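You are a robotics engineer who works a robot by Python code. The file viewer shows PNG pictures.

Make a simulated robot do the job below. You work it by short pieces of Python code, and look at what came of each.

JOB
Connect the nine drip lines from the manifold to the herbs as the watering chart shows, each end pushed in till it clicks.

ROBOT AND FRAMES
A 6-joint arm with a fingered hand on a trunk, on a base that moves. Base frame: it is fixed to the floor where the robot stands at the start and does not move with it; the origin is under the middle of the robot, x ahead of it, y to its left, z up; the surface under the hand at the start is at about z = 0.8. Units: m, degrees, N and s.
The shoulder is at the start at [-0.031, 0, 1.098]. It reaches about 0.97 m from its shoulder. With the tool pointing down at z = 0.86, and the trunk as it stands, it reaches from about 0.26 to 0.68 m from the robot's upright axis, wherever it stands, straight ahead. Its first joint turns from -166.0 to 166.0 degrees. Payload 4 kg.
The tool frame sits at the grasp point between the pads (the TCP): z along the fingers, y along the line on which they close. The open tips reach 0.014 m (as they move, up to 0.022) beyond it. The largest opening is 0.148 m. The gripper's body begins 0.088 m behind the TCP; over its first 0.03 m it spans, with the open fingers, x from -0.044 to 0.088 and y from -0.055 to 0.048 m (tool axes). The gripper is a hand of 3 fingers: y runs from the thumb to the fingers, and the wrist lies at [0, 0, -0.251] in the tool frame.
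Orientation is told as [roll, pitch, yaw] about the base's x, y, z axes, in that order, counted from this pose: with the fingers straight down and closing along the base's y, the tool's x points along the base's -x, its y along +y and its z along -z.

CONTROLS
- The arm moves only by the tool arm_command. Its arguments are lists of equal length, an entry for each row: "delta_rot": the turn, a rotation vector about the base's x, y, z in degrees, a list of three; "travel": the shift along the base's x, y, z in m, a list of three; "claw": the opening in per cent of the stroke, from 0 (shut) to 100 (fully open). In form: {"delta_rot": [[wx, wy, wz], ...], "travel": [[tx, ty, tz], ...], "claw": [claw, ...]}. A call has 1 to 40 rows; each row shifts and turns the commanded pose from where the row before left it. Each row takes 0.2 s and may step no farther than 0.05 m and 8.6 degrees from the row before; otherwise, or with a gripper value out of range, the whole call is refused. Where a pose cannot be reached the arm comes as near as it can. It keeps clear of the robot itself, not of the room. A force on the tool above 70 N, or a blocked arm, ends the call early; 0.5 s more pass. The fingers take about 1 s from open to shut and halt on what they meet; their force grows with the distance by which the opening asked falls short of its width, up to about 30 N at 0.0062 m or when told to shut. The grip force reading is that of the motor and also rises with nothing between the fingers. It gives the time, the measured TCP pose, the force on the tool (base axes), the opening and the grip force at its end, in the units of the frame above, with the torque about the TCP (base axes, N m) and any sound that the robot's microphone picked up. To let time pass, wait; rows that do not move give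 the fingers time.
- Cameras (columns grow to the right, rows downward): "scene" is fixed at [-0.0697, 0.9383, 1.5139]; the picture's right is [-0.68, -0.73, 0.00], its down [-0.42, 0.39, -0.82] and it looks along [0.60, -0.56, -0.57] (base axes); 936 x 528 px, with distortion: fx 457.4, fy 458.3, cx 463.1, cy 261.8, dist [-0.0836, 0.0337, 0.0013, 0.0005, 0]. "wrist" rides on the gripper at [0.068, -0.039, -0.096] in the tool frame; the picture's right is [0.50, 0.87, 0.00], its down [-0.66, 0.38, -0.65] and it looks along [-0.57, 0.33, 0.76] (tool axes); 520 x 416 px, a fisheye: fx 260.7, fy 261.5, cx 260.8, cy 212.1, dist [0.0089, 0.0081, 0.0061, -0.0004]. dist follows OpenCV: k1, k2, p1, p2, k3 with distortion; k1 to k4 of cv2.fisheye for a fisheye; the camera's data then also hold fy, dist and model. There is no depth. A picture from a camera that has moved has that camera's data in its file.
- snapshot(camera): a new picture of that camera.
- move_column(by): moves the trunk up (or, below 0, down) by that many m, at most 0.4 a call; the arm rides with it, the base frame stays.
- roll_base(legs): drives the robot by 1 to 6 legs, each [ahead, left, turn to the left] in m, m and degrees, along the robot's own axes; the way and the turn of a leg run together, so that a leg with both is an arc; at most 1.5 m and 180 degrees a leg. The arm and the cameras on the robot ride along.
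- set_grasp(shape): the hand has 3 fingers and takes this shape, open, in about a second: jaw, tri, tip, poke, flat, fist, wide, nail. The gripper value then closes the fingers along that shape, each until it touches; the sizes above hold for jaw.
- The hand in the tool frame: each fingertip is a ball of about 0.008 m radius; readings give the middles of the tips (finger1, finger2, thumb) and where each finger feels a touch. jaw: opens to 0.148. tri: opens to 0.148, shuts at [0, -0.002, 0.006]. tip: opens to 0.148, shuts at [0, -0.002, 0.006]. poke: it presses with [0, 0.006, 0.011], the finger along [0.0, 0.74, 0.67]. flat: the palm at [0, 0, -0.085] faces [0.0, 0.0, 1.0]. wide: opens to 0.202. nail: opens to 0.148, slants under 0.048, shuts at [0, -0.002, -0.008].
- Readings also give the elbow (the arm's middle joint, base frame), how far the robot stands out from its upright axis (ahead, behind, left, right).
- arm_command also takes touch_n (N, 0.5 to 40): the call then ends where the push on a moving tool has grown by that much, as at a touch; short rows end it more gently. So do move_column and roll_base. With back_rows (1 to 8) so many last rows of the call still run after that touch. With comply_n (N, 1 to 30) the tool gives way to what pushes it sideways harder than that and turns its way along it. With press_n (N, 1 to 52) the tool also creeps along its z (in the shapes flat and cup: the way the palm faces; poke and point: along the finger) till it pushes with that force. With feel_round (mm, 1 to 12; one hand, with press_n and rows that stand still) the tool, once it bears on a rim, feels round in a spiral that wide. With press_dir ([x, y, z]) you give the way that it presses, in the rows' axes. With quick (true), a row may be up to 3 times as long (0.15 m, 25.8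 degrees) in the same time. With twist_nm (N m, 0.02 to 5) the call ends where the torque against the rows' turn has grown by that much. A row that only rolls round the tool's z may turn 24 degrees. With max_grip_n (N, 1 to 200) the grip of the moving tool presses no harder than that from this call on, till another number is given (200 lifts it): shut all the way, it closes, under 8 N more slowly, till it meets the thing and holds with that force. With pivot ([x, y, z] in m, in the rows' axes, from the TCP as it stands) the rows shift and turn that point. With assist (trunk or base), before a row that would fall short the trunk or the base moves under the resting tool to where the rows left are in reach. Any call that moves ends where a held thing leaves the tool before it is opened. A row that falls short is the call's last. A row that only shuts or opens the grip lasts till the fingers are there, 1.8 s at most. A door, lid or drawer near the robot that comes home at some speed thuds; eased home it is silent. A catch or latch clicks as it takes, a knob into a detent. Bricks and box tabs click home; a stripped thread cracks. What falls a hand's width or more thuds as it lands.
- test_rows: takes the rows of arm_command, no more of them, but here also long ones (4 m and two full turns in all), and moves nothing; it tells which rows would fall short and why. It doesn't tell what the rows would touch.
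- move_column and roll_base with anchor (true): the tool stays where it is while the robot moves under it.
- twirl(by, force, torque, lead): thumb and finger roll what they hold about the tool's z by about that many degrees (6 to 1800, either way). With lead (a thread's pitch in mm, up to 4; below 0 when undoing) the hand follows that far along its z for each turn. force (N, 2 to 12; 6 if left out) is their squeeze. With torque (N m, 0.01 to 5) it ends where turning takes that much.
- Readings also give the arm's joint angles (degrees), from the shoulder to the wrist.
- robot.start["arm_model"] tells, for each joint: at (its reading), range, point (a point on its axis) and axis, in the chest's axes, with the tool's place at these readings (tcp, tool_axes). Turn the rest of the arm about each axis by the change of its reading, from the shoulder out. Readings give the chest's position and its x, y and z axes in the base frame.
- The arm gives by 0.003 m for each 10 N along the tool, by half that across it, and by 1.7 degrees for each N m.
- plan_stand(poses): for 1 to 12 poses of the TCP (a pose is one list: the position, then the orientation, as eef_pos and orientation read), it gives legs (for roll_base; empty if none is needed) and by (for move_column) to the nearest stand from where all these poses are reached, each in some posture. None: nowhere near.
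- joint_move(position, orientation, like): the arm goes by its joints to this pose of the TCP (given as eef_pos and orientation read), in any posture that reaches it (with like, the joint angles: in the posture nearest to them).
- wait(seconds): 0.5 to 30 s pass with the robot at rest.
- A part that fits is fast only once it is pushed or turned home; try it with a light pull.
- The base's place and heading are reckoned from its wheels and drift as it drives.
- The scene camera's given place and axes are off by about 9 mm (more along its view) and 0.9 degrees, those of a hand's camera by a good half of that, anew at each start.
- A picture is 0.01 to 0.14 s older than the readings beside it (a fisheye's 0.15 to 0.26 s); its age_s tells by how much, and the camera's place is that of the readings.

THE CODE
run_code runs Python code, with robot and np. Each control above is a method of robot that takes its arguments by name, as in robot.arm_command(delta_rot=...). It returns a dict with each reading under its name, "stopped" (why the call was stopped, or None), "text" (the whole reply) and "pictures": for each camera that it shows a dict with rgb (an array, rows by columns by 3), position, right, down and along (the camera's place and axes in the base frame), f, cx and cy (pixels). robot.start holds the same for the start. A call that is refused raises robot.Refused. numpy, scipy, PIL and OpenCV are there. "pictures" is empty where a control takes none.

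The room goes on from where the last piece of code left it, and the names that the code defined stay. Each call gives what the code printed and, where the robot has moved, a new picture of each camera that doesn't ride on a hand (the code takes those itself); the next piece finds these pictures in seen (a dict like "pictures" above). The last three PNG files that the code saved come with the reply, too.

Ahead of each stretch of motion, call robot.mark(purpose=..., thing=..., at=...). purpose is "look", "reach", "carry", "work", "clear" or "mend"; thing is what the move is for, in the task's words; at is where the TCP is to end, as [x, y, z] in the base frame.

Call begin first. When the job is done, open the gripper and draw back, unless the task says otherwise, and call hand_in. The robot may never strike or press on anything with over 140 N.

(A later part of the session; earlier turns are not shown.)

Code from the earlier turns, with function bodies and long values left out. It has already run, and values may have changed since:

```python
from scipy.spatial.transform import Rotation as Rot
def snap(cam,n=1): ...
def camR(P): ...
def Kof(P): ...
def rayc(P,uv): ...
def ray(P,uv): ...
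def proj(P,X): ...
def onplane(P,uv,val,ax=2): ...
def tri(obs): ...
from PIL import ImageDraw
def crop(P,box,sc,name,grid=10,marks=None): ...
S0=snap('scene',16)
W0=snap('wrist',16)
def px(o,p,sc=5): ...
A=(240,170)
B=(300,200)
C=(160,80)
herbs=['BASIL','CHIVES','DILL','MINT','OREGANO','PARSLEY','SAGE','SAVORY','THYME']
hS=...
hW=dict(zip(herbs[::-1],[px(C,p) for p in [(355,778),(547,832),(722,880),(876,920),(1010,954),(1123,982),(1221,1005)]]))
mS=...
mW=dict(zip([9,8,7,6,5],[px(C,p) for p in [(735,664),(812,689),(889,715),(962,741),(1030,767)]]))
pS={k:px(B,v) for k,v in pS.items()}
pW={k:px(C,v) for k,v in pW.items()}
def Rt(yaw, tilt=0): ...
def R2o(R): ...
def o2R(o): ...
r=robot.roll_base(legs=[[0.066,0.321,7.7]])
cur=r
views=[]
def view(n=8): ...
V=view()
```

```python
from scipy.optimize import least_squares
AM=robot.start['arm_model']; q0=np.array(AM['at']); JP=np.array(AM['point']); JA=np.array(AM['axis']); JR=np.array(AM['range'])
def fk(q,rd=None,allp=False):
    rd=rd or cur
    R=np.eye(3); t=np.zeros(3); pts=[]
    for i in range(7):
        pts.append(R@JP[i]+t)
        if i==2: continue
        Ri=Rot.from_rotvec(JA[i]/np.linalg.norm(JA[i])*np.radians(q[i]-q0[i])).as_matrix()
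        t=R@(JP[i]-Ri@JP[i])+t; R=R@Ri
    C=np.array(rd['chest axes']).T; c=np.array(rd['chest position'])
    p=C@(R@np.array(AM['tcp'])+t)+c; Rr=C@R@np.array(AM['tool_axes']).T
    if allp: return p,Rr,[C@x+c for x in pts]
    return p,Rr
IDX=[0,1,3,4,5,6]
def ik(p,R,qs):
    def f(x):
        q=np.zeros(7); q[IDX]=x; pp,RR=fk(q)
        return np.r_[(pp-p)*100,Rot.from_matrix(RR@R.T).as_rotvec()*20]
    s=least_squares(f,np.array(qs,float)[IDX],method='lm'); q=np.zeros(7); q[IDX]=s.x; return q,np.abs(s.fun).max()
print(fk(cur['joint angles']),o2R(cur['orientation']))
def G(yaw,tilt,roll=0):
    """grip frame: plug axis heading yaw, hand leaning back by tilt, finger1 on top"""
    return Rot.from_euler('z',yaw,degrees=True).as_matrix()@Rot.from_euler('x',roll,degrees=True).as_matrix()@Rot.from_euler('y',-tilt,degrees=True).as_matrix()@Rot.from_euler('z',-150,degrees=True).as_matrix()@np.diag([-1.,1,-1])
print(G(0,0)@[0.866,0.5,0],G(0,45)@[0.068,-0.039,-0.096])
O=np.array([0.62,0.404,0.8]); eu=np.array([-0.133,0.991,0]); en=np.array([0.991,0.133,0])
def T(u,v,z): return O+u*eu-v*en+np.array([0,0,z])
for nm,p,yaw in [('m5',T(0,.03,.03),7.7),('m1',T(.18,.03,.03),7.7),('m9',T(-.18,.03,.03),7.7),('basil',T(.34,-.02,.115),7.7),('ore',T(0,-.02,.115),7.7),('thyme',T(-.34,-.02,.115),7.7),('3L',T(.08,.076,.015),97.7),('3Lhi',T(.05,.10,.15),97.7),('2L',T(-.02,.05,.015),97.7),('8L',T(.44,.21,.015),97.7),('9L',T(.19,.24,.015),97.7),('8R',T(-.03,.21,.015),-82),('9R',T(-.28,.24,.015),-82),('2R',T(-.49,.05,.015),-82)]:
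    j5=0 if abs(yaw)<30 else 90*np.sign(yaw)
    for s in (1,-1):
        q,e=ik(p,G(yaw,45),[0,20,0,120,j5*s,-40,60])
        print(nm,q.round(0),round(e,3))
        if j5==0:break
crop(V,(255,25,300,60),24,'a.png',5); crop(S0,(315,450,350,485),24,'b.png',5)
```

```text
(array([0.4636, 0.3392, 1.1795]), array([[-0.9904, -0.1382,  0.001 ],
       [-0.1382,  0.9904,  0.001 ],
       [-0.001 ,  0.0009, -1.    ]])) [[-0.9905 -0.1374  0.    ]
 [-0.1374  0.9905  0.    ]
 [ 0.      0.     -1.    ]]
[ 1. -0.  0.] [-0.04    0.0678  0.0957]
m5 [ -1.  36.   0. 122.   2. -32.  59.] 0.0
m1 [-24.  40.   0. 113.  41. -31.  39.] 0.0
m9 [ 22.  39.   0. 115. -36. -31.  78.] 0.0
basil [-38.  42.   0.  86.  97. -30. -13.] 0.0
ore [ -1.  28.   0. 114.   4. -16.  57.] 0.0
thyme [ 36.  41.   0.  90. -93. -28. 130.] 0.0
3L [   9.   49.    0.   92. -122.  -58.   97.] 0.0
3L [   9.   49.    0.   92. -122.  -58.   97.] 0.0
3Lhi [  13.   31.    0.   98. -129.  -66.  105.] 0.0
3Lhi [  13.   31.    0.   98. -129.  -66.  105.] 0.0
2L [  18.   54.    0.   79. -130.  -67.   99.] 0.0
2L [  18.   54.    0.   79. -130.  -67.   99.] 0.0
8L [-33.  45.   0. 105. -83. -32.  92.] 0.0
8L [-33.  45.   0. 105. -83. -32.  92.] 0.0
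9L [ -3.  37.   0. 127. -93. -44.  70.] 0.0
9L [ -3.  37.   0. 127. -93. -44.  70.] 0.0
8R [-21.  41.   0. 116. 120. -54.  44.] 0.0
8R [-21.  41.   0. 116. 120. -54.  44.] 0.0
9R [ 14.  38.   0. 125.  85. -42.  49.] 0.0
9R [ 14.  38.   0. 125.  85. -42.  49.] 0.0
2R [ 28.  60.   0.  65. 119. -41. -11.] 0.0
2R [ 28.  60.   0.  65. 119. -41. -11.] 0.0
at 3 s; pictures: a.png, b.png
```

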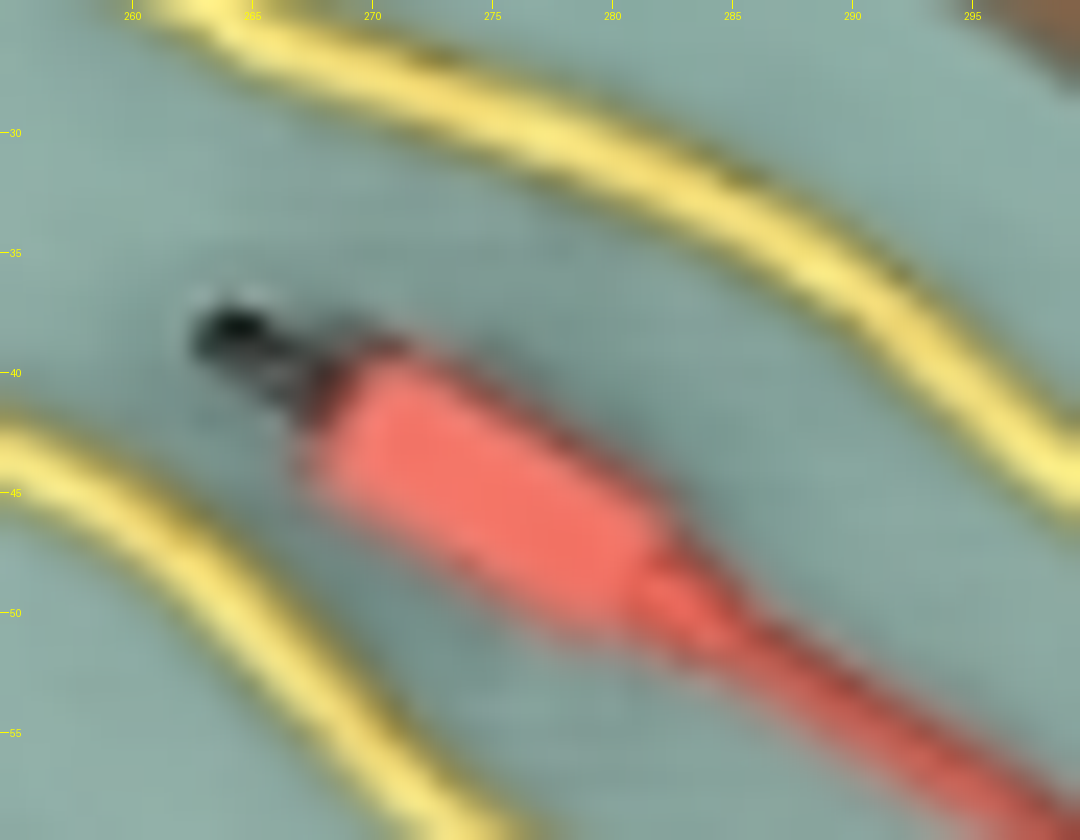

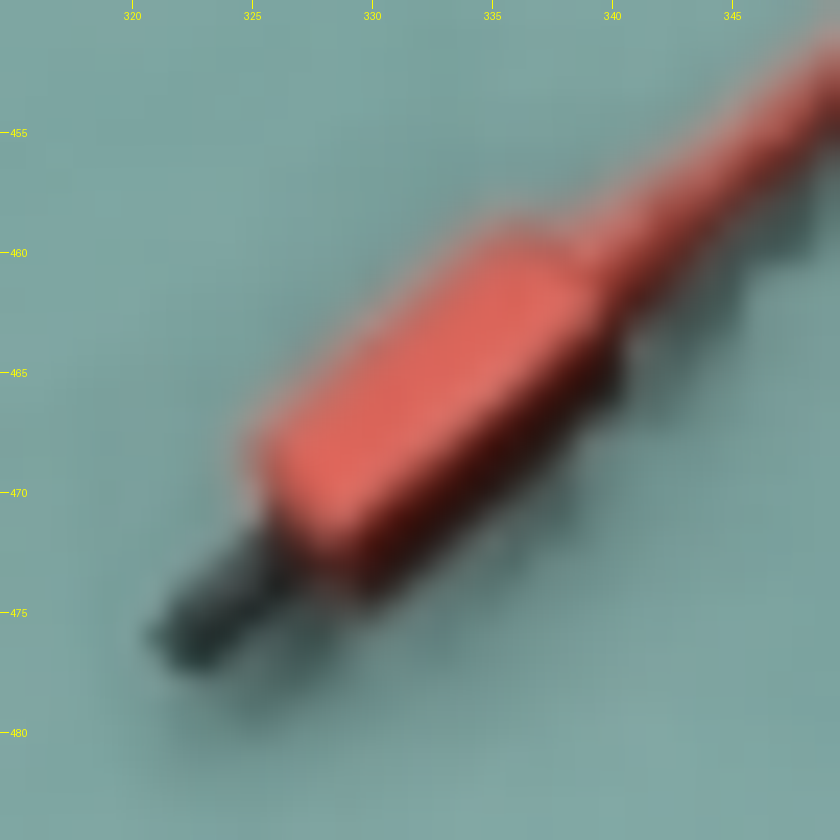

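```python
TILT=52
p1=T(0.03,0.10,0.17); R1=G(7.7,TILT)
q1,e=ik(p1,R1,[0,20,0,120,0,-40,60]); print(q1,e)
qa=np.array(cur['joint angles'])
for s in np.linspace(0,1,11):
    p,R,pts=fk(qa+(q1-qa)*s,allp=True); print(round(s,1),p,'v',round(-(p-O)@en,3),'wrist',pts[5])
# chart corners
print(tri([(S0,(327,207)),(V,(238,300))]))
print(tri([(S0,(389,180)),(V,(149.5,271.5))]))
for k,uv in {'THYME':(144,363),'SAGE':(376,468),'PARSLEY':(506,527),'OREGANO':(637,587),'MINT':(761,642),'DILL':(873,691),'CHIVES':(970,734),'BASIL':(1051,770)}.items():
    print(k,*tri([(S0,hS[k]),(V,px((0,0),uv,3))]), tri([(W0,hW[k]),(V,px((0,0),uv,3))]) if k in hW else '')
```

```text
[ -7.3773  11.7326   0.     139.5834  12.4027 -32.585   53.2381] 1.1102230246251565e-14
0.0 [0.4636 0.3392 1.1795] v 0.164 wrist [0.4634 0.339  1.4302]
0.1 [0.4868 0.3544 1.1432] v 0.139 wrist [0.4642 0.3472 1.3928]
0.2 [0.5059 0.3695 1.1097] v 0.118 wrist [0.4613 0.3553 1.356 ]
0.3 [0.5208 0.3837 1.0793] v 0.101 wrist [0.4546 0.3632 1.3202]
0.4 [0.5316 0.3964 1.0521] v 0.089 wrist [0.4443 0.3706 1.2857]
0.5 [0.5384 0.4069 1.0285] v 0.08 wrist [0.4306 0.3772 1.2529]
0.6 [0.5413 0.415  1.0086] v 0.077 wrist [0.4138 0.383  1.2221]
0.7 [0.5404 0.4204 0.9926] v 0.077 wrist [0.3941 0.3877 1.1936]
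0.8 [0.5359 0.423  0.9807] v 0.081 wrist [0.3719 0.3911 1.1676]
0.9 [0.528  0.4229 0.9731] v 0.089 wrist [0.3475 0.3933 1.1445]
1.0 [0.5169 0.4204 0.97  ] v 0.1 wrist [0.3211 0.3939 1.1244]
(array([0.7972, 0.5403, 1.0233]), [0.012223363807078657, 0.012223626298333798])
(array([0.8129, 0.3591, 1.0288]), [0.009837830960857113, 0.009837974231474563])
THYME [0.7295 0.0608 0.9114] [0.014157799102749561, 0.014157636408226077] (array([0.7067, 0.061 , 0.9153]), [0.0030160841972721713, 0.003015829940128882])
SAGE [0.7129 0.2288 0.9066] [0.014147712858725407, 0.014147558978146532] (array([0.6853, 0.2266, 0.9152]), [0.0032818702716999413, 0.0032819297146251818])
PARSLEY [0.7017 0.3151 0.907 ] [0.013726294589289373, 0.013726238832696946] (array([0.6751, 0.3095, 0.9147]), [0.0035655656380298418, 0.003565838089304052])
OREGANO [0.6908 0.4017 0.9074] [0.01322599626065733, 0.013226074396369315] (array([0.665 , 0.3926, 0.9146]), [0.0039978917417696, 0.003998354809645129])
MINT [0.6791 0.4877 0.9081] [0.013076127849381782, 0.013076340801004257] (array([0.6554, 0.4757, 0.9134]), [0.0038754632751799574, 0.0038761149664951777])
DILL [0.6676 0.5739 0.9088] [0.01343837802937599, 0.013438711277254675] (array([0.6452, 0.5595, 0.9123]), [0.003831194012333997, 0.003831983882774559])
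CHIVES [0.6556 0.6596 0.9103] [0.0133445278324107, 0.013344934499702065] 
BASIL [0.6442 0.7445 0.9111] [0.013144576513324477, 0.013145010737795193]
at 3 s; pictures: none, as the robot has not moved
```

```python
O=np.array([0.612,0.388,0.8])
p1=T(0.03,0.11,0.14); R1=G(7.7,TILT)
q1,e=ik(p1,R1,[0,20,0,120,0,-40,60]); print(q1)
robot.mark(purpose='reach',thing='red drip line, left end',at=p1.tolist())
cur=robot.joint_move(position=p1.tolist(),orientation=R2o(R1).tolist(),like=q1.tolist()); print(cur['text'])
print(p1,R2o(R1))
V=view(); crop(V,(0,0,520,416),3,'a.png',20)
print(V['position'], V['eef']+V['R']@[0.068,-0.039,-0.096])
```

```text
[ -4.9325  15.5587   0.     143.546    7.0128 -40.0917  57.1578]
time: 6.6
eef_pos: [0.5001, 0.4028, 0.9394]
orientation: [32.7, 43.1, -129.4]
ft_force: [0.0, 0.2, 0.2]
moment: [0.01, 0.01, 0.01]
opening: 0.1479
gripper_force: 0.0
shape: jaw
fingertips: [[0.0709, 0.041, 0.0062], [-0.0707, 0.0409, 0.0072], [0.0, -0.0814, 0.0059]]
joint angles: [-4.6, 15.4, 0.0, 143.7, 6.8, -40.3, 57.4]
elbow: [0.1951, 0.3503, 1.4244]
trunk travel left (down, up): [-0.25, 0.067]
robot x, y, heading: [0.0414, 0.316, 7.9]
stands out: [0.53, 0.293, 0.349, 0.26]
chest position: [-0.0184, 0.3079, 1.1024]
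chest axes: [[0.9786, 0.1365, -0.1542], [-0.1381, 0.9904, 0.0], [0.1527, 0.0213, 0.988]]
[0.499  0.4031 0.94  ] [  32.6181   43.0344 -129.1393]
[0.4388 0.4635 1.0285] [0.4403 0.4634 1.0295]
at 7 s; pictures: scene, a.png
```

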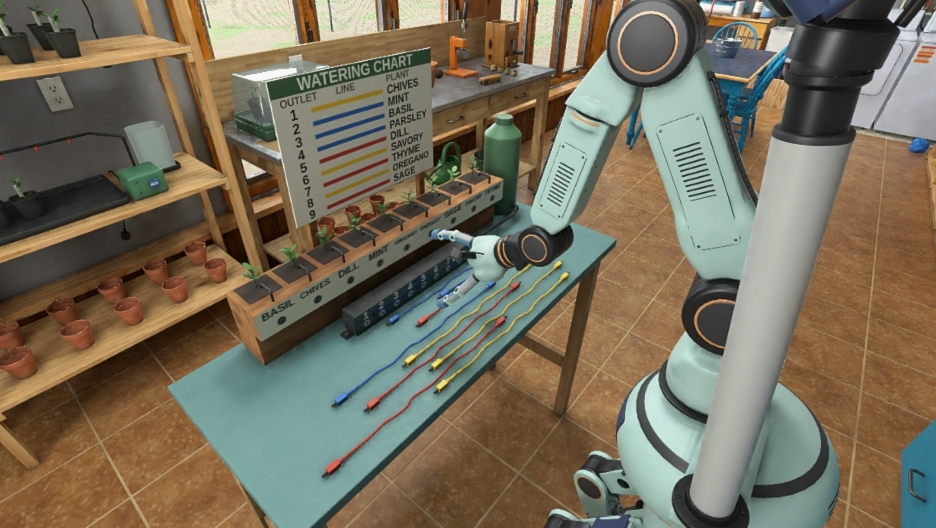

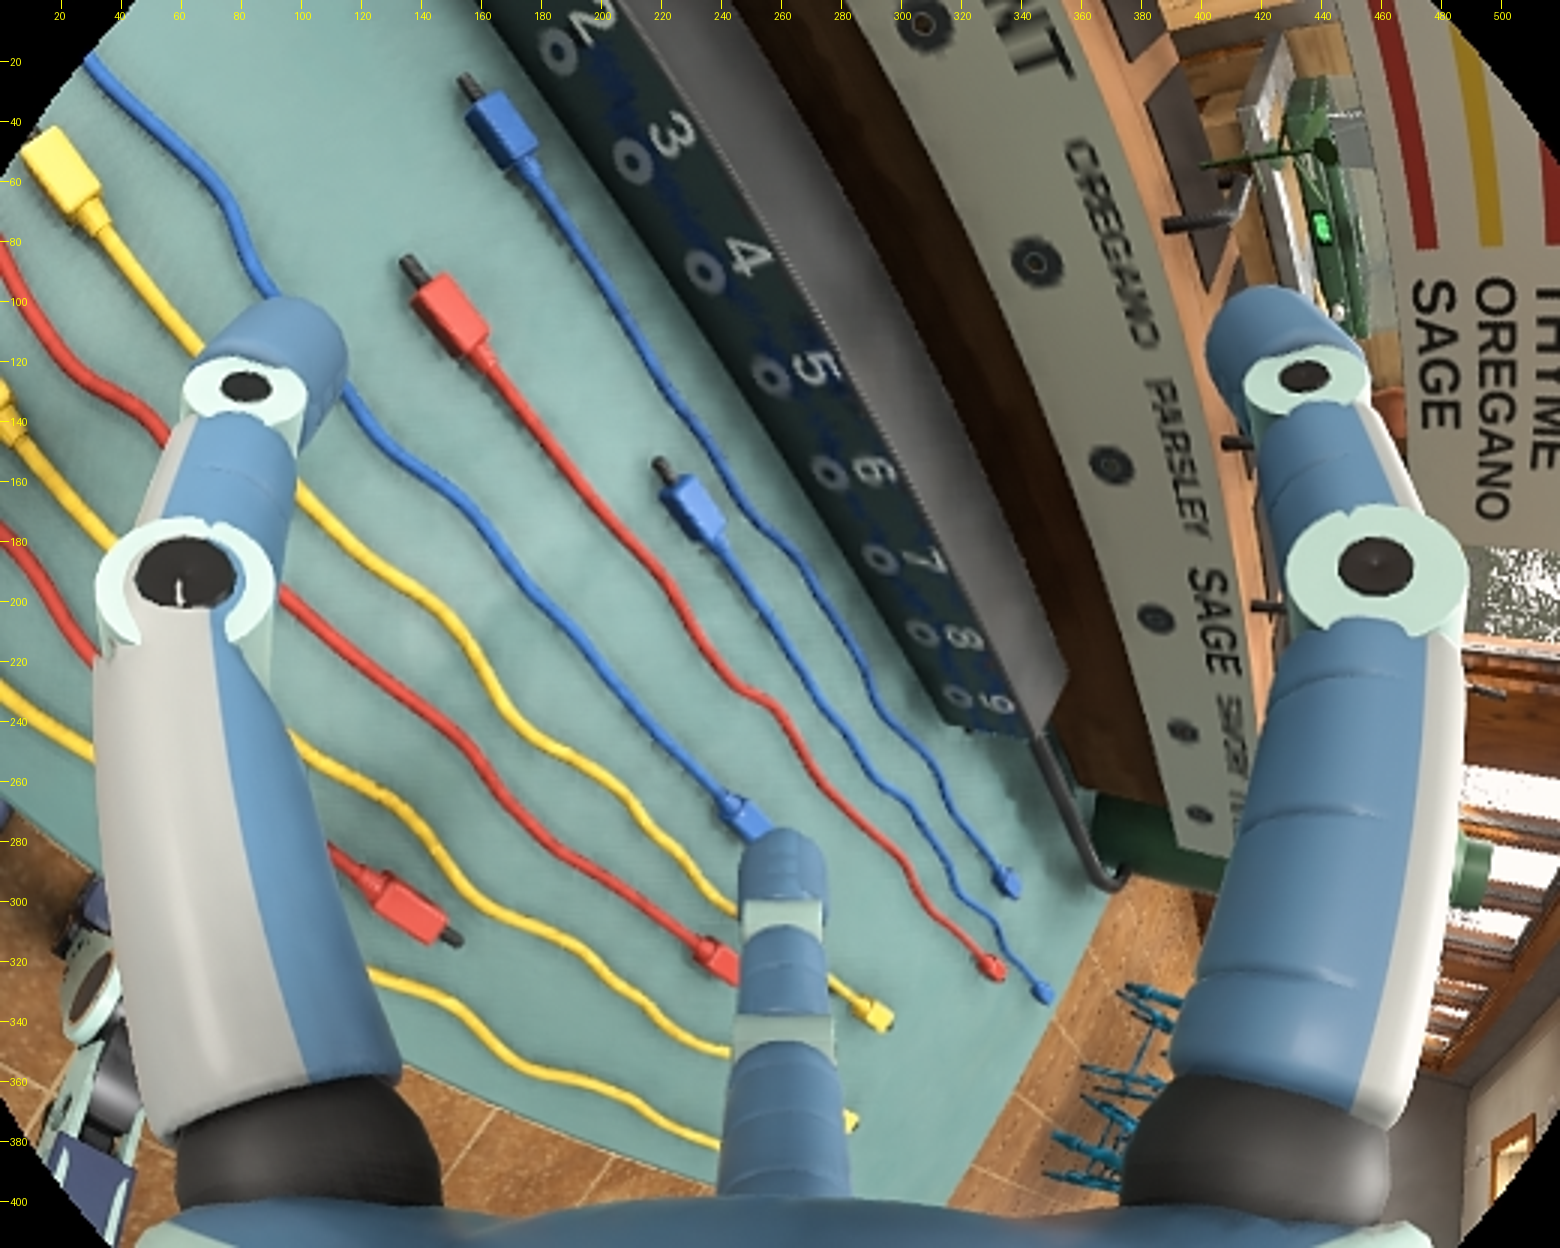

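```python
from scipy.spatial.transform import Slerp
from scipy.interpolate import CubicSpline, PchipInterpolator
for i in range(3):
    P=robot.snapshot(camera='wrist')['pictures']['wrist']; print(P['position'],P['right'],P['along'])
print(fk(cur['joint angles'])[0])
for Pv in views: print(Pv['R'].T@(Pv['position']-Pv['eef']), (Pv['R'].T@camR(Pv)).T.ravel())
cmd={'p':p1.copy(),'R':R1.copy(),'c':100.}
LOG=[]
def plan(wps,vmax=0.035,wmax=7.0,nmin=2):
    """wps: list of (p,R,claw); smooth path from the commanded pose"""
    ps=[cmd['p']]+[np.array(w[0],float) for w in wps]; Rs=[cmd['R']]+[w[1] for w in wps]; cs=[cmd['c']]+[w[2] for w in wps]
    L=[max(np.linalg.norm(ps[i+1]-ps[i])/vmax,np.degrees(Rot.from_matrix(Rs[i+1]@Rs[i].T).magnitude())/wmax,0.3) for i in range(len(wps))]
    s=np.r_[0,np.cumsum(L)]; fp=PchipInterpolator(s,np.array(ps)); fr=Slerp(s,Rot.from_matrix(Rs))
    n=max(nmin,int(np.ceil(s[-1]))+1)
    while True:
        w=np.minimum(np.minimum(np.arange(n)+1,np.arange(n)[::-1]+1)/2.5,1); ss=np.clip(np.r_[0,np.cumsum(w)]/w.sum()*s[-1],0,s[-1])
        PP=fp(ss); RR=fr(ss); tr=np.diff(PP,axis=0); dr=np.degrees((RR[1:]*RR[:-1].inv()).as_rotvec())
        if np.linalg.norm(tr,axis=1).max()<=min(0.0495,vmax*1.25) and np.linalg.norm(dr,axis=1).max()<=min(8.5,wmax*1.2): break
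        n+=1
    return tr,dr,np.interp(ss,s,cs)[1:],PP,RR
def send(tr,dr,cl,**kw):
    global cur
    for i in range(0,len(tr),40):
        sl=slice(i,i+40)
        cur=robot.arm_command(delta_rot=np.array(dr[sl]).tolist(),travel=np.array(tr[sl]).tolist(),claw=[float(c) for c in cl[sl]],**kw); LOG.append(cur['text'])
        for t_,d_ in zip(tr[sl],dr[sl]):
            cmd['p']=cmd['p']+np.array(t_); cmd['R']=Rot.from_rotvec(np.radians(d_)).as_matrix()@cmd['R']
        cmd['c']=float(cl[sl][-1])
        if cur['stopped'] or 'press_n' in kw or 'comply_n' in kw:
            cmd['p']=np.array(cur['eef_pos']); cmd['R']=o2R(cur['orientation'])
            if cur['stopped']: break
    return cur
def brief():
    ex=[l for l in cur['text'].split('\n') if l.split(':')[0] not in ('time','eef_pos','orientation','ft_force','moment','opening','gripper_force','shape','fingertips','joint angles','elbow','trunk travel left (down, up)','robot x, y, heading','stands out','chest position','chest axes')]
    print('t',cur['time'],'eef',cur['eef_pos'],'err mm',((np.array(cur['eef_pos'])-cmd['p'])*1000).round(1),'F',cur['ft_force'],'M',cur['moment'],'open',cur['opening'],'gf',cur['gripper_force'],'\n tips',cur['fingertips'],'q',cur['joint angles'],ex)
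def check(wps,**k):
    tr,dr,cl,PP,RR=plan(wps,**k); q=np.array(cur['joint angles']); Q=[]
    for p,R in zip(PP,RR.as_matrix()):
        q,e=ik(p,R,q); Q.append(q)
        if e>1e-3: print('IK fail',p)
    Q=np.array(Q); ok=bool(((Q>=JR[:,0]+1)|(np.arange(7)==2)).all() and ((Q<=JR[:,1]-1)|(np.arange(7)==2)).all())
    print('rows',len(tr),'ok',ok,'min',Q.min(0).round(0),'max',Q.max(0).round(0),'step',np.abs(np.diff(Q,axis=0)).max().round(0)); return ok
def go(wps,vmax=0.035,wmax=7.0,nmin=2,**kw):
    tr,dr,cl,_,_=plan(wps,vmax,wmax,nmin); send(tr,dr,cl,**kw); brief(); return cur
wp=[(T(0.05,0.095,0.10),G(52,TILT),50)]
if check(wp):
    robot.mark(purpose='reach',thing='red drip line, left end',at=T(0.075,0.075,0.015).tolist())
    go(wp); V=view(); crop(V,(0,0,520,416),3,'a.png',20)
```

```text
[0.4388 0.4635 1.0285] [ 0.5914 -0.4274  0.6838] [ 0.4673 -0.5094 -0.7226]
[0.4388 0.4635 1.0285] [ 0.5914 -0.4274  0.6838] [ 0.4673 -0.5094 -0.7226]
[0.4388 0.4635 1.0285] [ 0.5914 -0.4274  0.6838] [ 0.4673 -0.5094 -0.7226]
[0.4982 0.4023 0.9399]
[ 0.0691 -0.0398 -0.0963] [ 0.5014  0.8652 -0.0001 -0.6536  0.3787 -0.6553 -0.5669  0.3287  0.7554]
[ 0.0667 -0.0401 -0.0966] [ 0.5002  0.8659 -0.0008 -0.6565  0.3787 -0.6523 -0.5646  0.3267  0.758 ]
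rows 8 ok True min [ -5.  15.   0. 128. -71. -47.  57.] max [ 14.  28.   0. 143.   7. -40.  80.] step 13.0
t 8.6 eef [0.5107, 0.424, 0.8998] err mm [-0.5 -0.9 -0.2] F [-1.1, 0.6, 0.2] M [0.0, 0.01, 0.0] open 0.0741 gf 0.1 
 tips [[0.0388, 0.0222, 0.0056], [-0.0383, 0.0221, 0.0061], [-0.0001, -0.044, 0.0057]] q [14.4, 27.6, 0.0, 128.5, -70.6, -47.3, 79.2] ["joints allow a turn about the tool's z of: [90.0, -250.0]"]
at 9 s; pictures: scene, a.png
```

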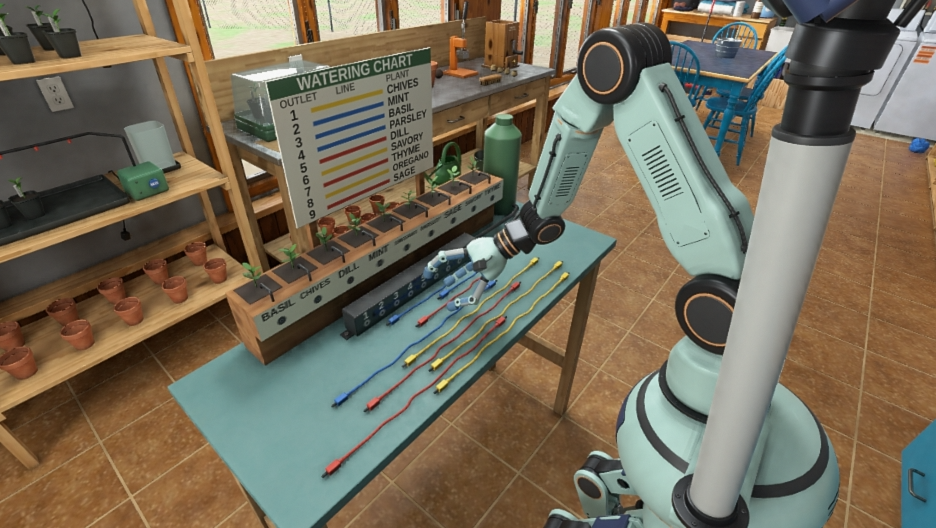

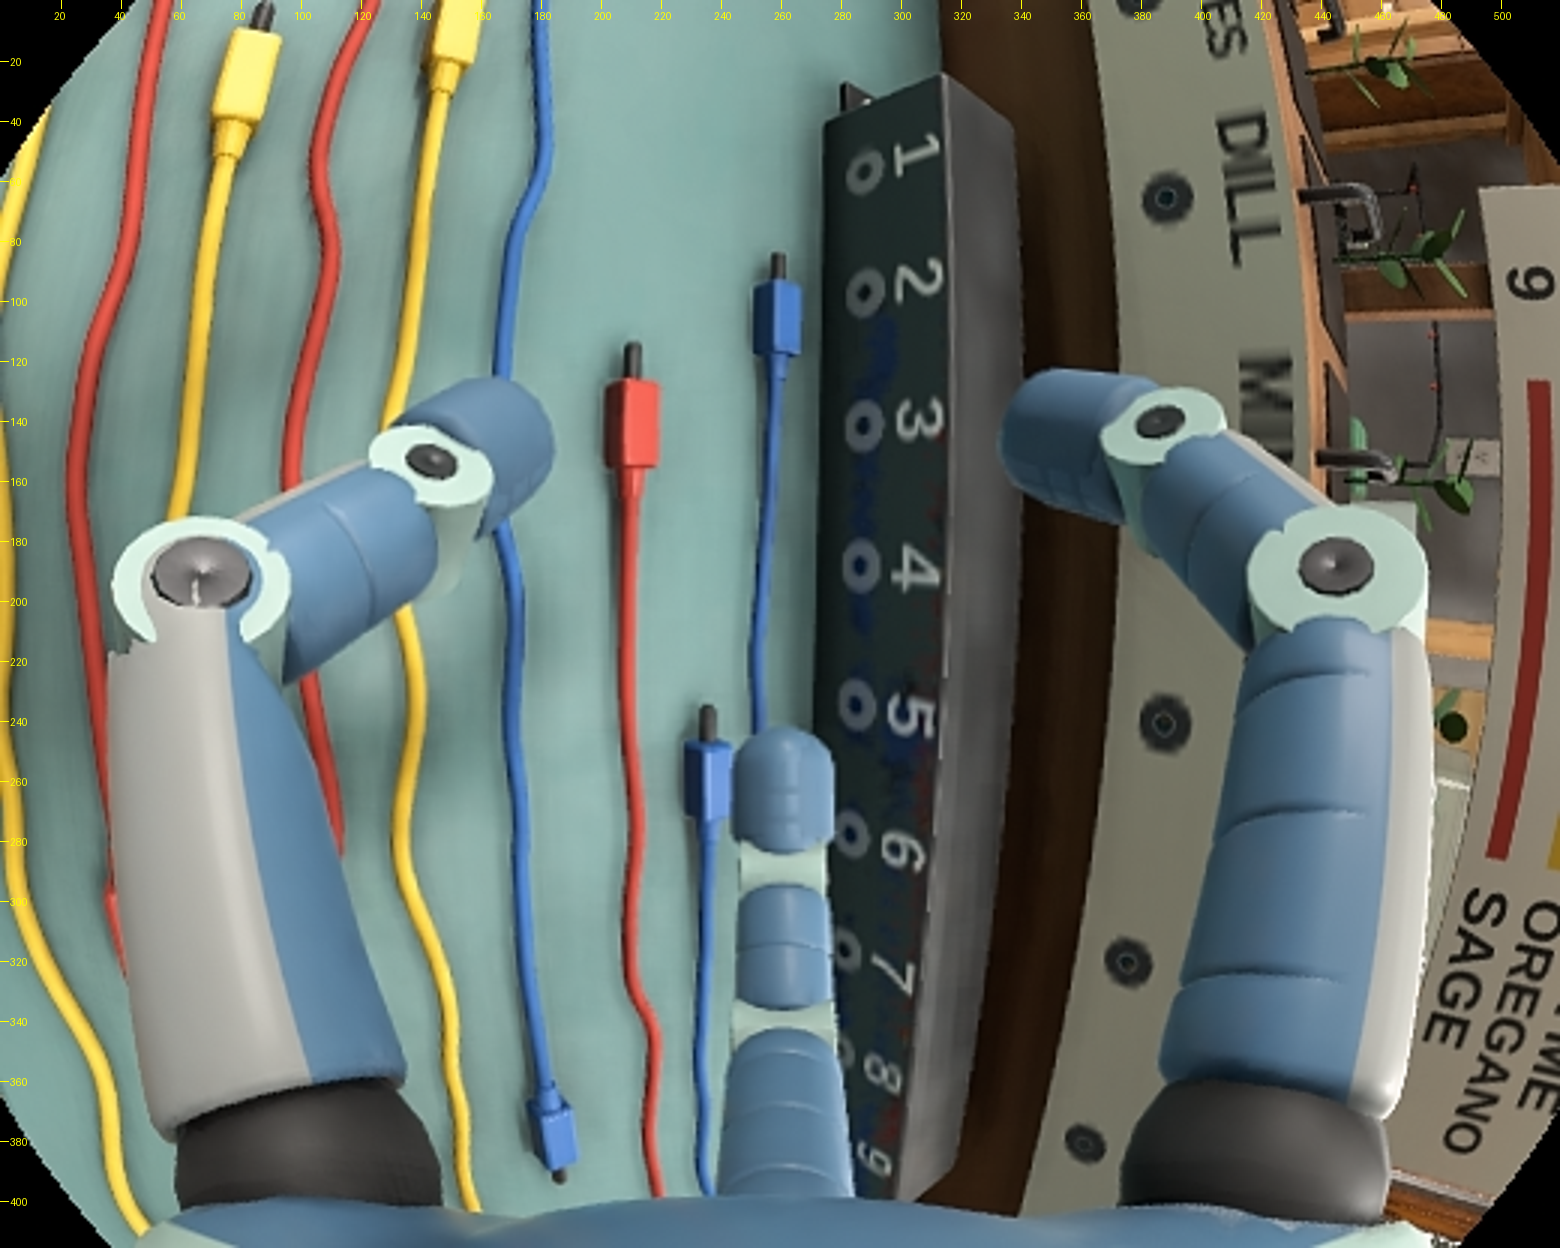

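```python
CP=np.array([0.068,-0.039,-0.096]); 
CR=np.array([[0.5,0.866,0],[-0.6553,0.3783,-0.6538],[-0.5662,0.3269,0.7567]]).T; CR=Rot.from_matrix(CR).as_matrix()
def toolpose(P,cp=None,cR=None):
    Rc=Rot.from_matrix(camR(P)).as_matrix()@CR.T; pc=P['position']-Rc@CP
    ps=[pc,P['eef']]; Rs=[Rc,P['R']]
    if cp is not None: ps.append(cp); Rs.append(cR)
    return np.mean(ps,0),Rot.from_matrix(Rs).mean().as_matrix()
for Pv,c in zip(views,[(None,None),(p1,R1),(cmd['p'],cmd['R'])]):
    Pv['tp'],Pv['tR']=toolpose(Pv,*c)
    Rc=Rot.from_matrix(camR(Pv)).as_matrix()@CR.T
    print(Pv['tp'],(Pv['position']-Rc@CP-Pv['tp'])*1e3,(Pv['eef']-Pv['tp'])*1e3,np.degrees(Rot.from_matrix(Rc@Pv['tR'].T).as_rotvec()),np.degrees(Rot.from_matrix(Pv['R']@Pv['tR'].T).as_rotvec()))
def view(n=8):
    P=snap('wrist',n); P['eef']=np.array(cur['eef_pos']); P['R']=o2R(cur['orientation']); P['tips']=np.array(cur['fingertips']); P['cmd']=(cmd['p'].copy(),cmd['R'].copy())
    P['tp'],P['tR']=toolpose(P,*P['cmd']); views.append(P); return P
def p3(p): return px((0,0),p,3)
OBS=[]
def add(i,d):
    for k,v in d.items(): OBS.append([i,k,np.array(p3(v)),1.0])
add(0,{'THYME':(144,363),'SAGE':(376,468),'PARSLEY':(506,527),'OREGANO':(637,587),'MINT':(761,642),'DILL':(873,691),'CHIVES':(970,734),'BASIL':(1051,770),'t3L':(890,423),'t1L':(891,506),'t2L':(731,381),'t4R':(563,188),'t8R':(793,118)})
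add(1,{2:(558,52),3:(633,161),4:(705,271),5:(770,377),6:(828,472),7:(879,559),8:(922,633),9:(959,698),'MINT':(925,25),'OREGANO':(1037,263),'PARSLEY':(1112,466),'SAGE':(1156,618),'SAVORY':(1183,731),'THYME':(1199,815),'t3L':(406,260),'t1L':(464,78),'t2L':(659,461),'t8R':(460,941)})
add(2,{1:(864,171),2:(865,292),3:(863,425),4:(861,565),5:(856,704),6:(850,834),'DILL':(1167,198),'OREGANO':(1165,723),'PARSLEY':(1128,963),'SAGE':(1085,1143),'t3L':(633,346),'t1L':(779,256),'t2L':(708,708),'t4R':(560,1179)})
HE=np.zeros(6); GE=np.array([0.612,0.388,0.828,0.045,0.665,0.393,0.914,0.085,7.7])
def sock(k,g=None):
    g=GE if g is None else g; a=np.radians(g[8]); e=np.array([-np.sin(a),np.cos(a),0])
    return g[0:3]+e*g[3]*(5-k) if not isinstance(k,str) else g[4:7]+e*g[7]*(4-herbs.index(k))
def cam(P,he=None,d=None):
    he=HE if he is None else he; d=P.get('d',np.zeros(6)) if d is None else d
    R=Rot.from_rotvec(d[3:]).as_matrix()@P['tR']; p=P['tp']+d[:3]
    Rc=R@CR@Rot.from_rotvec(he[3:]).as_matrix(); Q=dict(P); Q['position']=p+R@(CP+he[:3]); Q['right'],Q['down'],Q['along']=Rc.T; Q['tp2']=p; Q['tR2']=R; return Q
PT={}
def ba(verbose=True):
    global HE,GE
    ids=sorted({o[0] for o in OBS}); fk_=sorted({o[1] for o in OBS if isinstance(o[1],str) and o[1] not in herbs})
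    for k in fk_:
        if k not in PT: PT[k]=tri([(cam(views[o[0]]),o[2]) for o in OBS if o[1]==k])[0]
    x0=np.r_[HE,GE,np.ravel([views[i].get('d',np.zeros(6)) for i in ids]),np.ravel([PT[k] for k in fk_])]; n=15+6*len(ids)
    by={i:[o for o in OBS if o[0]==i] for i in ids}
    def f(x,split=False):
        r=[]
        for j,i in enumerate(ids):
            Q=cam(views[i],x[:6],x[15+6*j:21+6*j]); X=[x[n+3*fk_.index(o[1]):][:3] if o[1] in fk_ else sock(o[1],x[6:15]) for o in by[i]]
            r.append(((proj(Q,X)-np.array([o[2] for o in by[i]]))/np.array([o[3] for o in by[i]])[:,None]*2).ravel())
        if split: return r
        return np.r_[np.concatenate(r),x[:3]/0.004,x[3:6]/0.008,(x[15:n].reshape(-1,6)/np.r_[[0.0005]*3,[0.0015]*3]).ravel()]
    s=least_squares(f,x0,x_scale='jac',loss='soft_l1',f_scale=2); x=s.x; HE=x[:6]; GE=x[6:15]
    for j,i in enumerate(ids): views[i]['d']=x[15+6*j:21+6*j]
    for j,k in enumerate(fk_): PT[k]=x[n+3*j:n+3*j+3]
    sd=np.sqrt(np.diag(np.linalg.inv(s.jac.T@s.jac)))
    if verbose:
        print('HE',HE[:3]*1e3,np.degrees(HE[3:]),'sd',sd[:3]*1e3,np.degrees(sd[3:6])); print('GE',GE,'\nsd',sd[6:15]*1e3)
        for i,r in zip(ids,f(x,True)): print(i,'rms',np.sqrt((r**2).mean()).round(2),(views[i]['d'][:3]*1e3).round(1),np.degrees(views[i]['d'][3:]).round(2))
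ba(); print(PT)
def toolcam(P):
    Q=dict(P); Rc=CR@Rot.from_rotvec(HE[3:]).as_matrix(); Q['position']=CP+HE[:3]; Q['right'],Q['down'],Q['along']=Rc.T; return Q
Q=toolcam(V)
print('thumb joints',onplane(Q,[p3((200,572)),p3((431,461)),p3((270,1150))],0.010,0))
print('tips px',proj(Q,V['tips'])*3)
Q=cam(V); print('manifold top front', onplane(Q,[p3((945,78)),p3((945,400)),p3((1013,128))],0.86))
```

```text
[0.4638 0.3408 1.1794] [-0.4726 -0.3475  0.2269] [ 0.4726  0.3475 -0.2269] [ 0.0378 -0.0417  0.0472] [-0.0378  0.0417 -0.0472]
[0.4993 0.403  0.9393] [-0.4814  0.074  -0.8177] [ 0.7907 -0.187   0.1089] [ 0.0373 -0.0867 -0.0599] [-0.0121 -0.0005 -0.1284]
[0.5109 0.4246 0.8999] [-0.0566  0.3742  0.0441] [-0.2242 -0.6446 -0.1221] [-0.0393 -0.0238  0.1116] [-0.0446 -0.024  -0.0641]
HE [-4.3055  3.3767 -2.5141] [0.2512 0.3476 0.2705] sd [1.8815 1.041  1.9174] [0.184  0.1828 0.1814]
GE [0.6212 0.3932 0.8256 0.0449 0.6728 0.399  0.9117 0.0848 6.7888] 
sd [  1.9808   0.7106   2.7765   0.4827   1.4212   0.6498   2.2917   0.3521 258.2875]
0 rms 0.56 [ 0.   0.1 -0. ] [ 0.03 -0.01 -0.08]
1 rms 0.56 [ 0.  -0.   0.5] [-0.08 -0.03  0.24]
2 rms 0.36 [-0.1 -0.1 -0.4] [ 0.03  0.03 -0.07]
{'t1L': array([0.5799, 0.5332, 0.8105]), 't2L': array([0.5732, 0.3894, 0.8095]), 't3L': array([0.5331, 0.488 , 0.8091]), 't4R': array([0.5275, 0.2347, 0.8108]), 't8R': array([0.4192, 0.3182, 0.8112])}
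thumb joints [[ 0.01   -0.064  -0.0514]
 [ 0.01   -0.0513 -0.0216]
 [ 0.01   -0.0396 -0.0927]]
tips px [[1025.7919  440.2113]
 [ 773.1333  741.3496]
 [ 519.2436  445.9748]]
manifold top front [[0.597  0.5963 0.86  ]
 [0.6064 0.4858 0.86  ]
 [0.6386 0.6023 0.86  ]]
at 9 s; pictures: none, as the robot has not moved
```

```python
def ballsil(Q,c,r,n=40):
    d=np.array(c)-Q['position']; L=np.linalg.norm(d); d=d/L; a=np.cross(d,[0.3,0.5,0.81]); a/=np.linalg.norm(a); b=np.cross(d,a); s=r/L; t=np.linspace(0,2*np.pi,n)
    return proj(Q,Q['position']+L*(np.sqrt(1-s*s)*d+s*(np.outer(np.cos(t),a)+np.outer(np.sin(t),b))))
def over(P,box,sc,name,lines=(),marks=None,grid=10,col=(255,0,255)):
    im=crop(P,box,sc,None,grid,marks); d=ImageDraw.Draw(im)
    for l in lines: d.line([((u-box[0]+.5)*sc,(v-box[1]+.5)*sc) for u,v in l],fill=col)
    if name: im.save(name)
    return im
for Pv,nm in ((views[1],'a.png'),(views[2],'b.png')):
    Q=toolcam(Pv); Q0=dict(Q); Q0['position']=CP; Q0['right'],Q0['down'],Q0['along']=CR.T
    over(Pv,(40,80,480,340),3,nm,[ballsil(Q,t,0.008) for t in Pv['tips']],marks=proj(Q0,Pv['tips']),grid=20)
S=snap('scene',8); crop(S,(410,220,540,320),10,'c.png')
```

```text
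at 9 s; pictures: a.png, b.png, c.png
```

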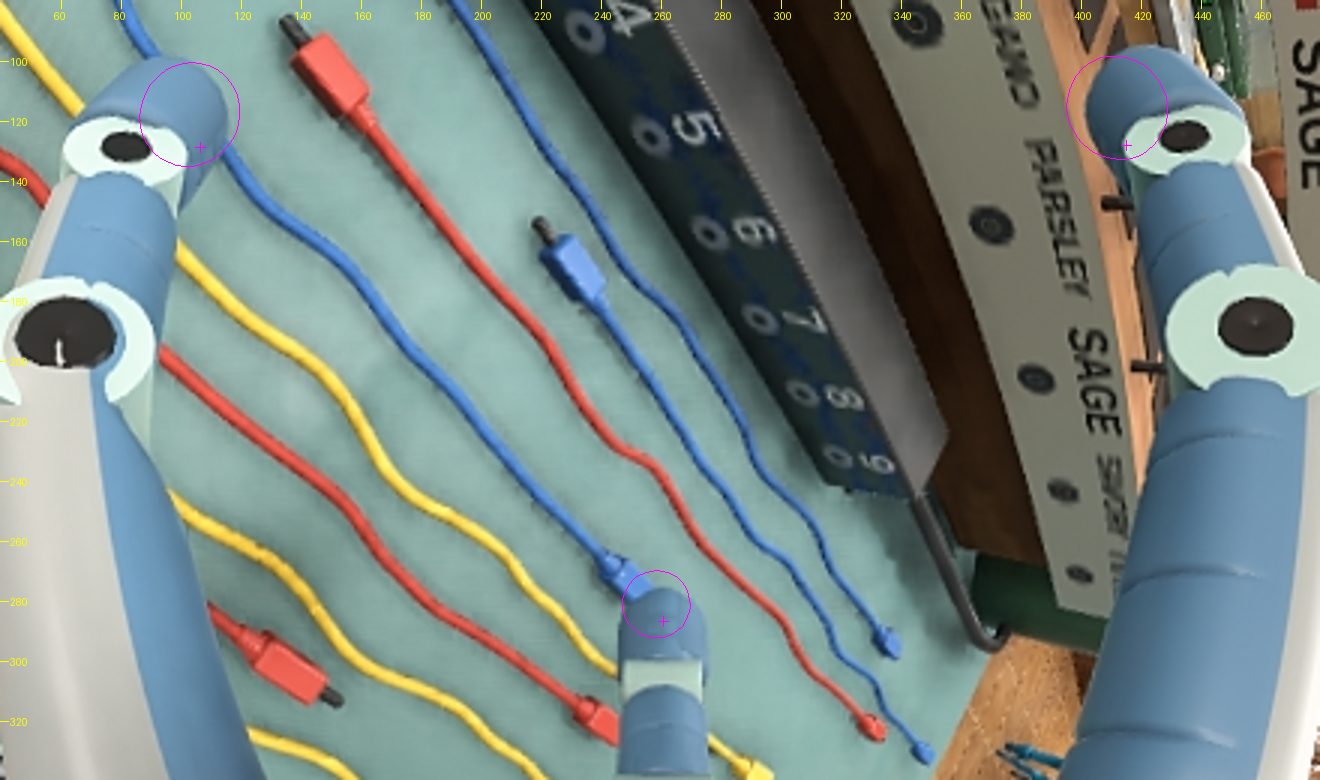

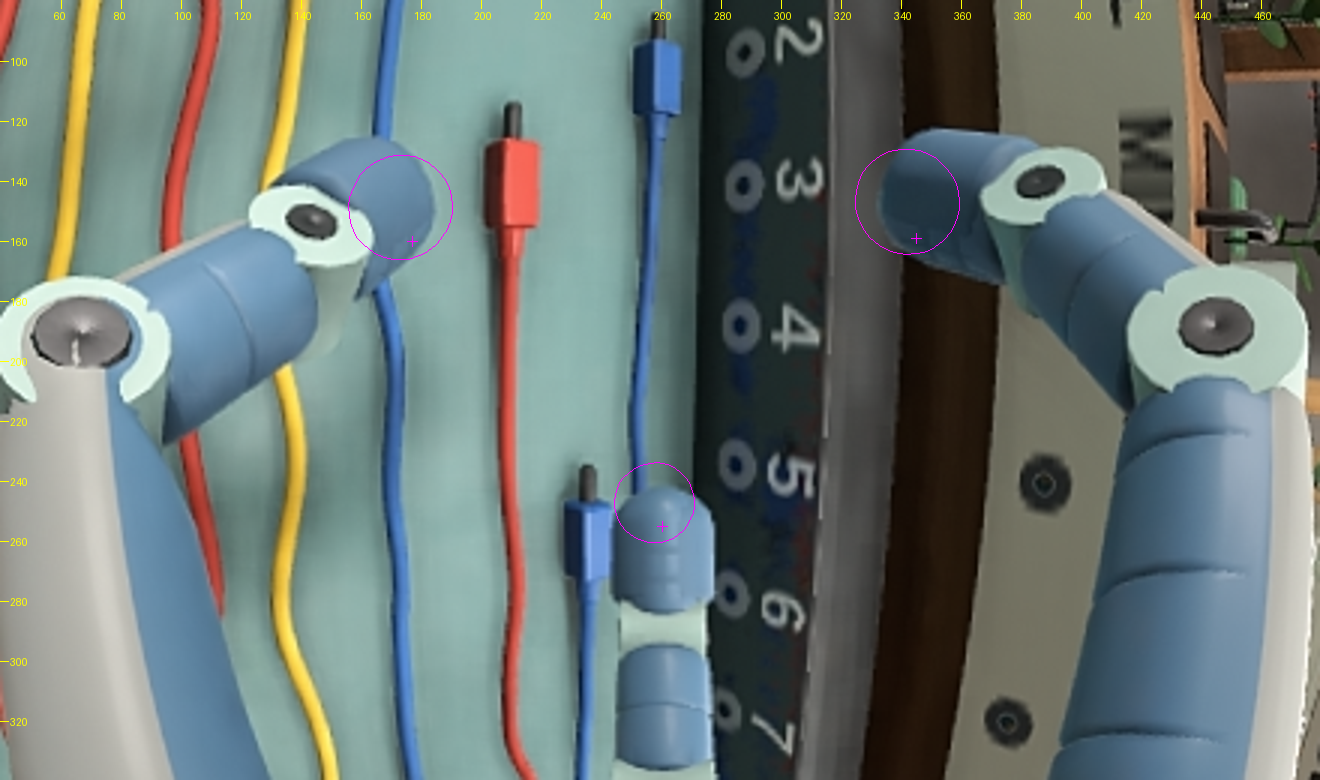

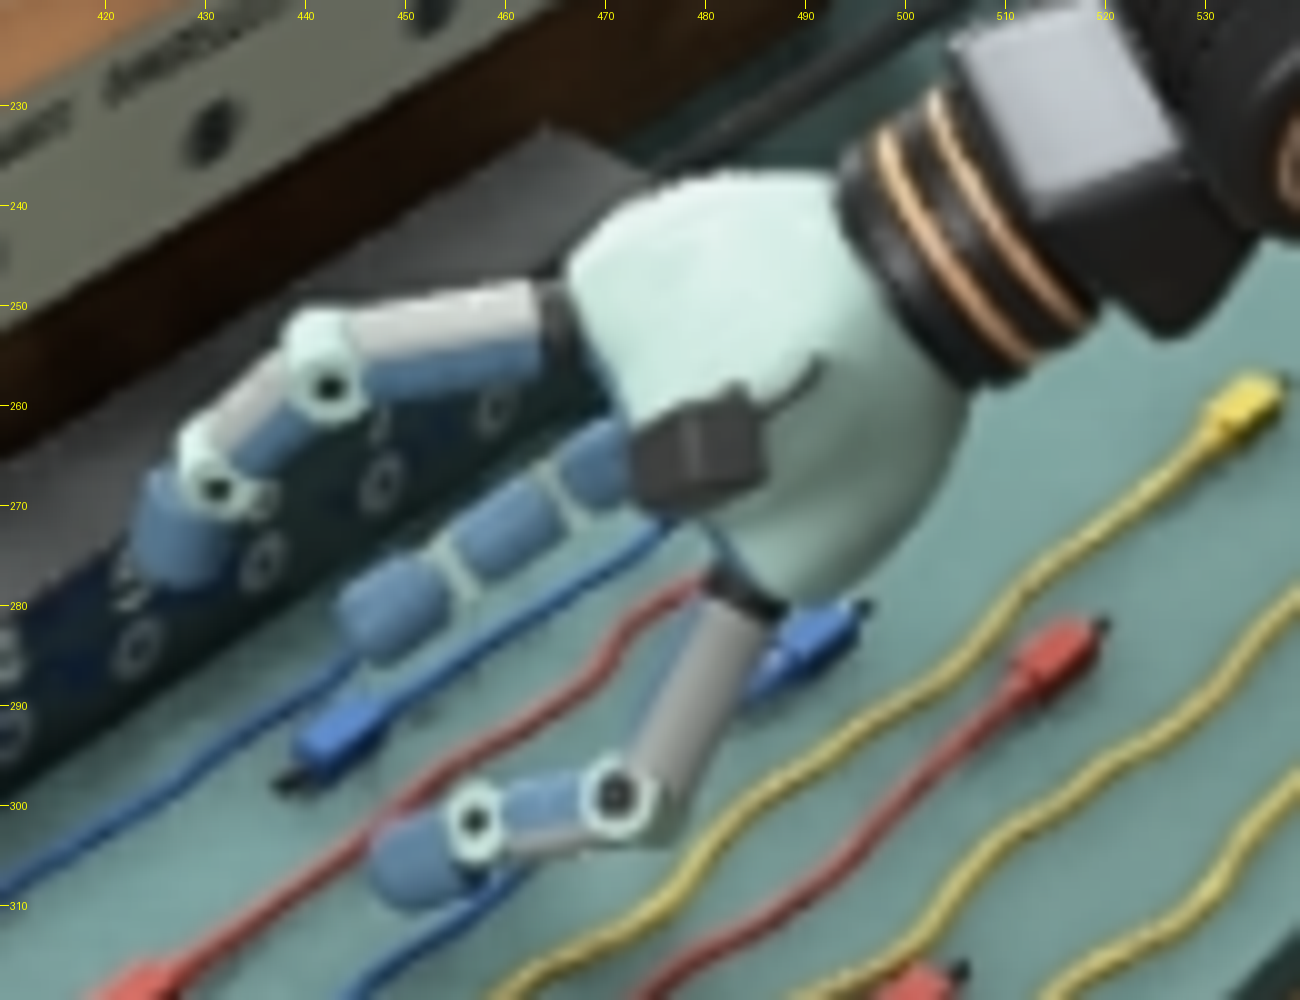

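```python
def frame():
    global O,eu,en,YAW
    YAW=GE[8]; a=np.radians(YAW); eu=np.array([-np.sin(a),np.cos(a),0]); en=np.array([np.cos(a),np.sin(a),0]); O=np.array([GE[0],GE[1],0.8])
frame()
def UV(p): p=np.array(p)-O; return np.array([p@eu,-p@en,p[2]])
def rtip(claw): return 0.0072+0.504*0.148*claw/100
def pinch(claw): return np.array([-0.866*rtip(claw)/2,-0.5*rtip(claw)/2,0.006])
def hd(yaw): return np.array([np.cos(np.radians(yaw)),np.sin(np.radians(yaw)),0])
def tcp(pp,R,claw): return np.array(pp)-R@pinch(claw)
yaw=YAW+90; g=PT['t3L']-0.032*hd(yaw); g[2]=0.845; R=G(yaw,TILT)
wp=[(tcp(g,R,21),R,21)]
if check(wp):
    go(wp); V=view(); crop(V,(0,0,520,416),3,'a.png',20); S=snap('scene',8); crop(S,(390,240,520,340),10,'b.png')
```

```text
rows 8 ok True min [  13.   28.    0.   91. -120.  -66.   80.] max [ 15.  47.   0. 128. -71. -47.  96.] step 9.0
t 10.7 eef [0.536, 0.4587, 0.8569] err mm [-0.6  0.2 -0.8] F [-0.4, 0.0, 0.2] M [0.0, 0.05, 0.01] open 0.0295 gf 0.0 
 tips [[0.0145, 0.0082, 0.002], [-0.014, 0.0082, 0.0024], [-0.0003, -0.0163, 0.0024]] q [12.9, 46.5, 0.0, 91.7, -120.0, -66.0, 95.7] ["joints allow a turn about the tool's z of: [70.0, -260.0]"]
at 11 s; pictures: scene, a.png, b.png
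```

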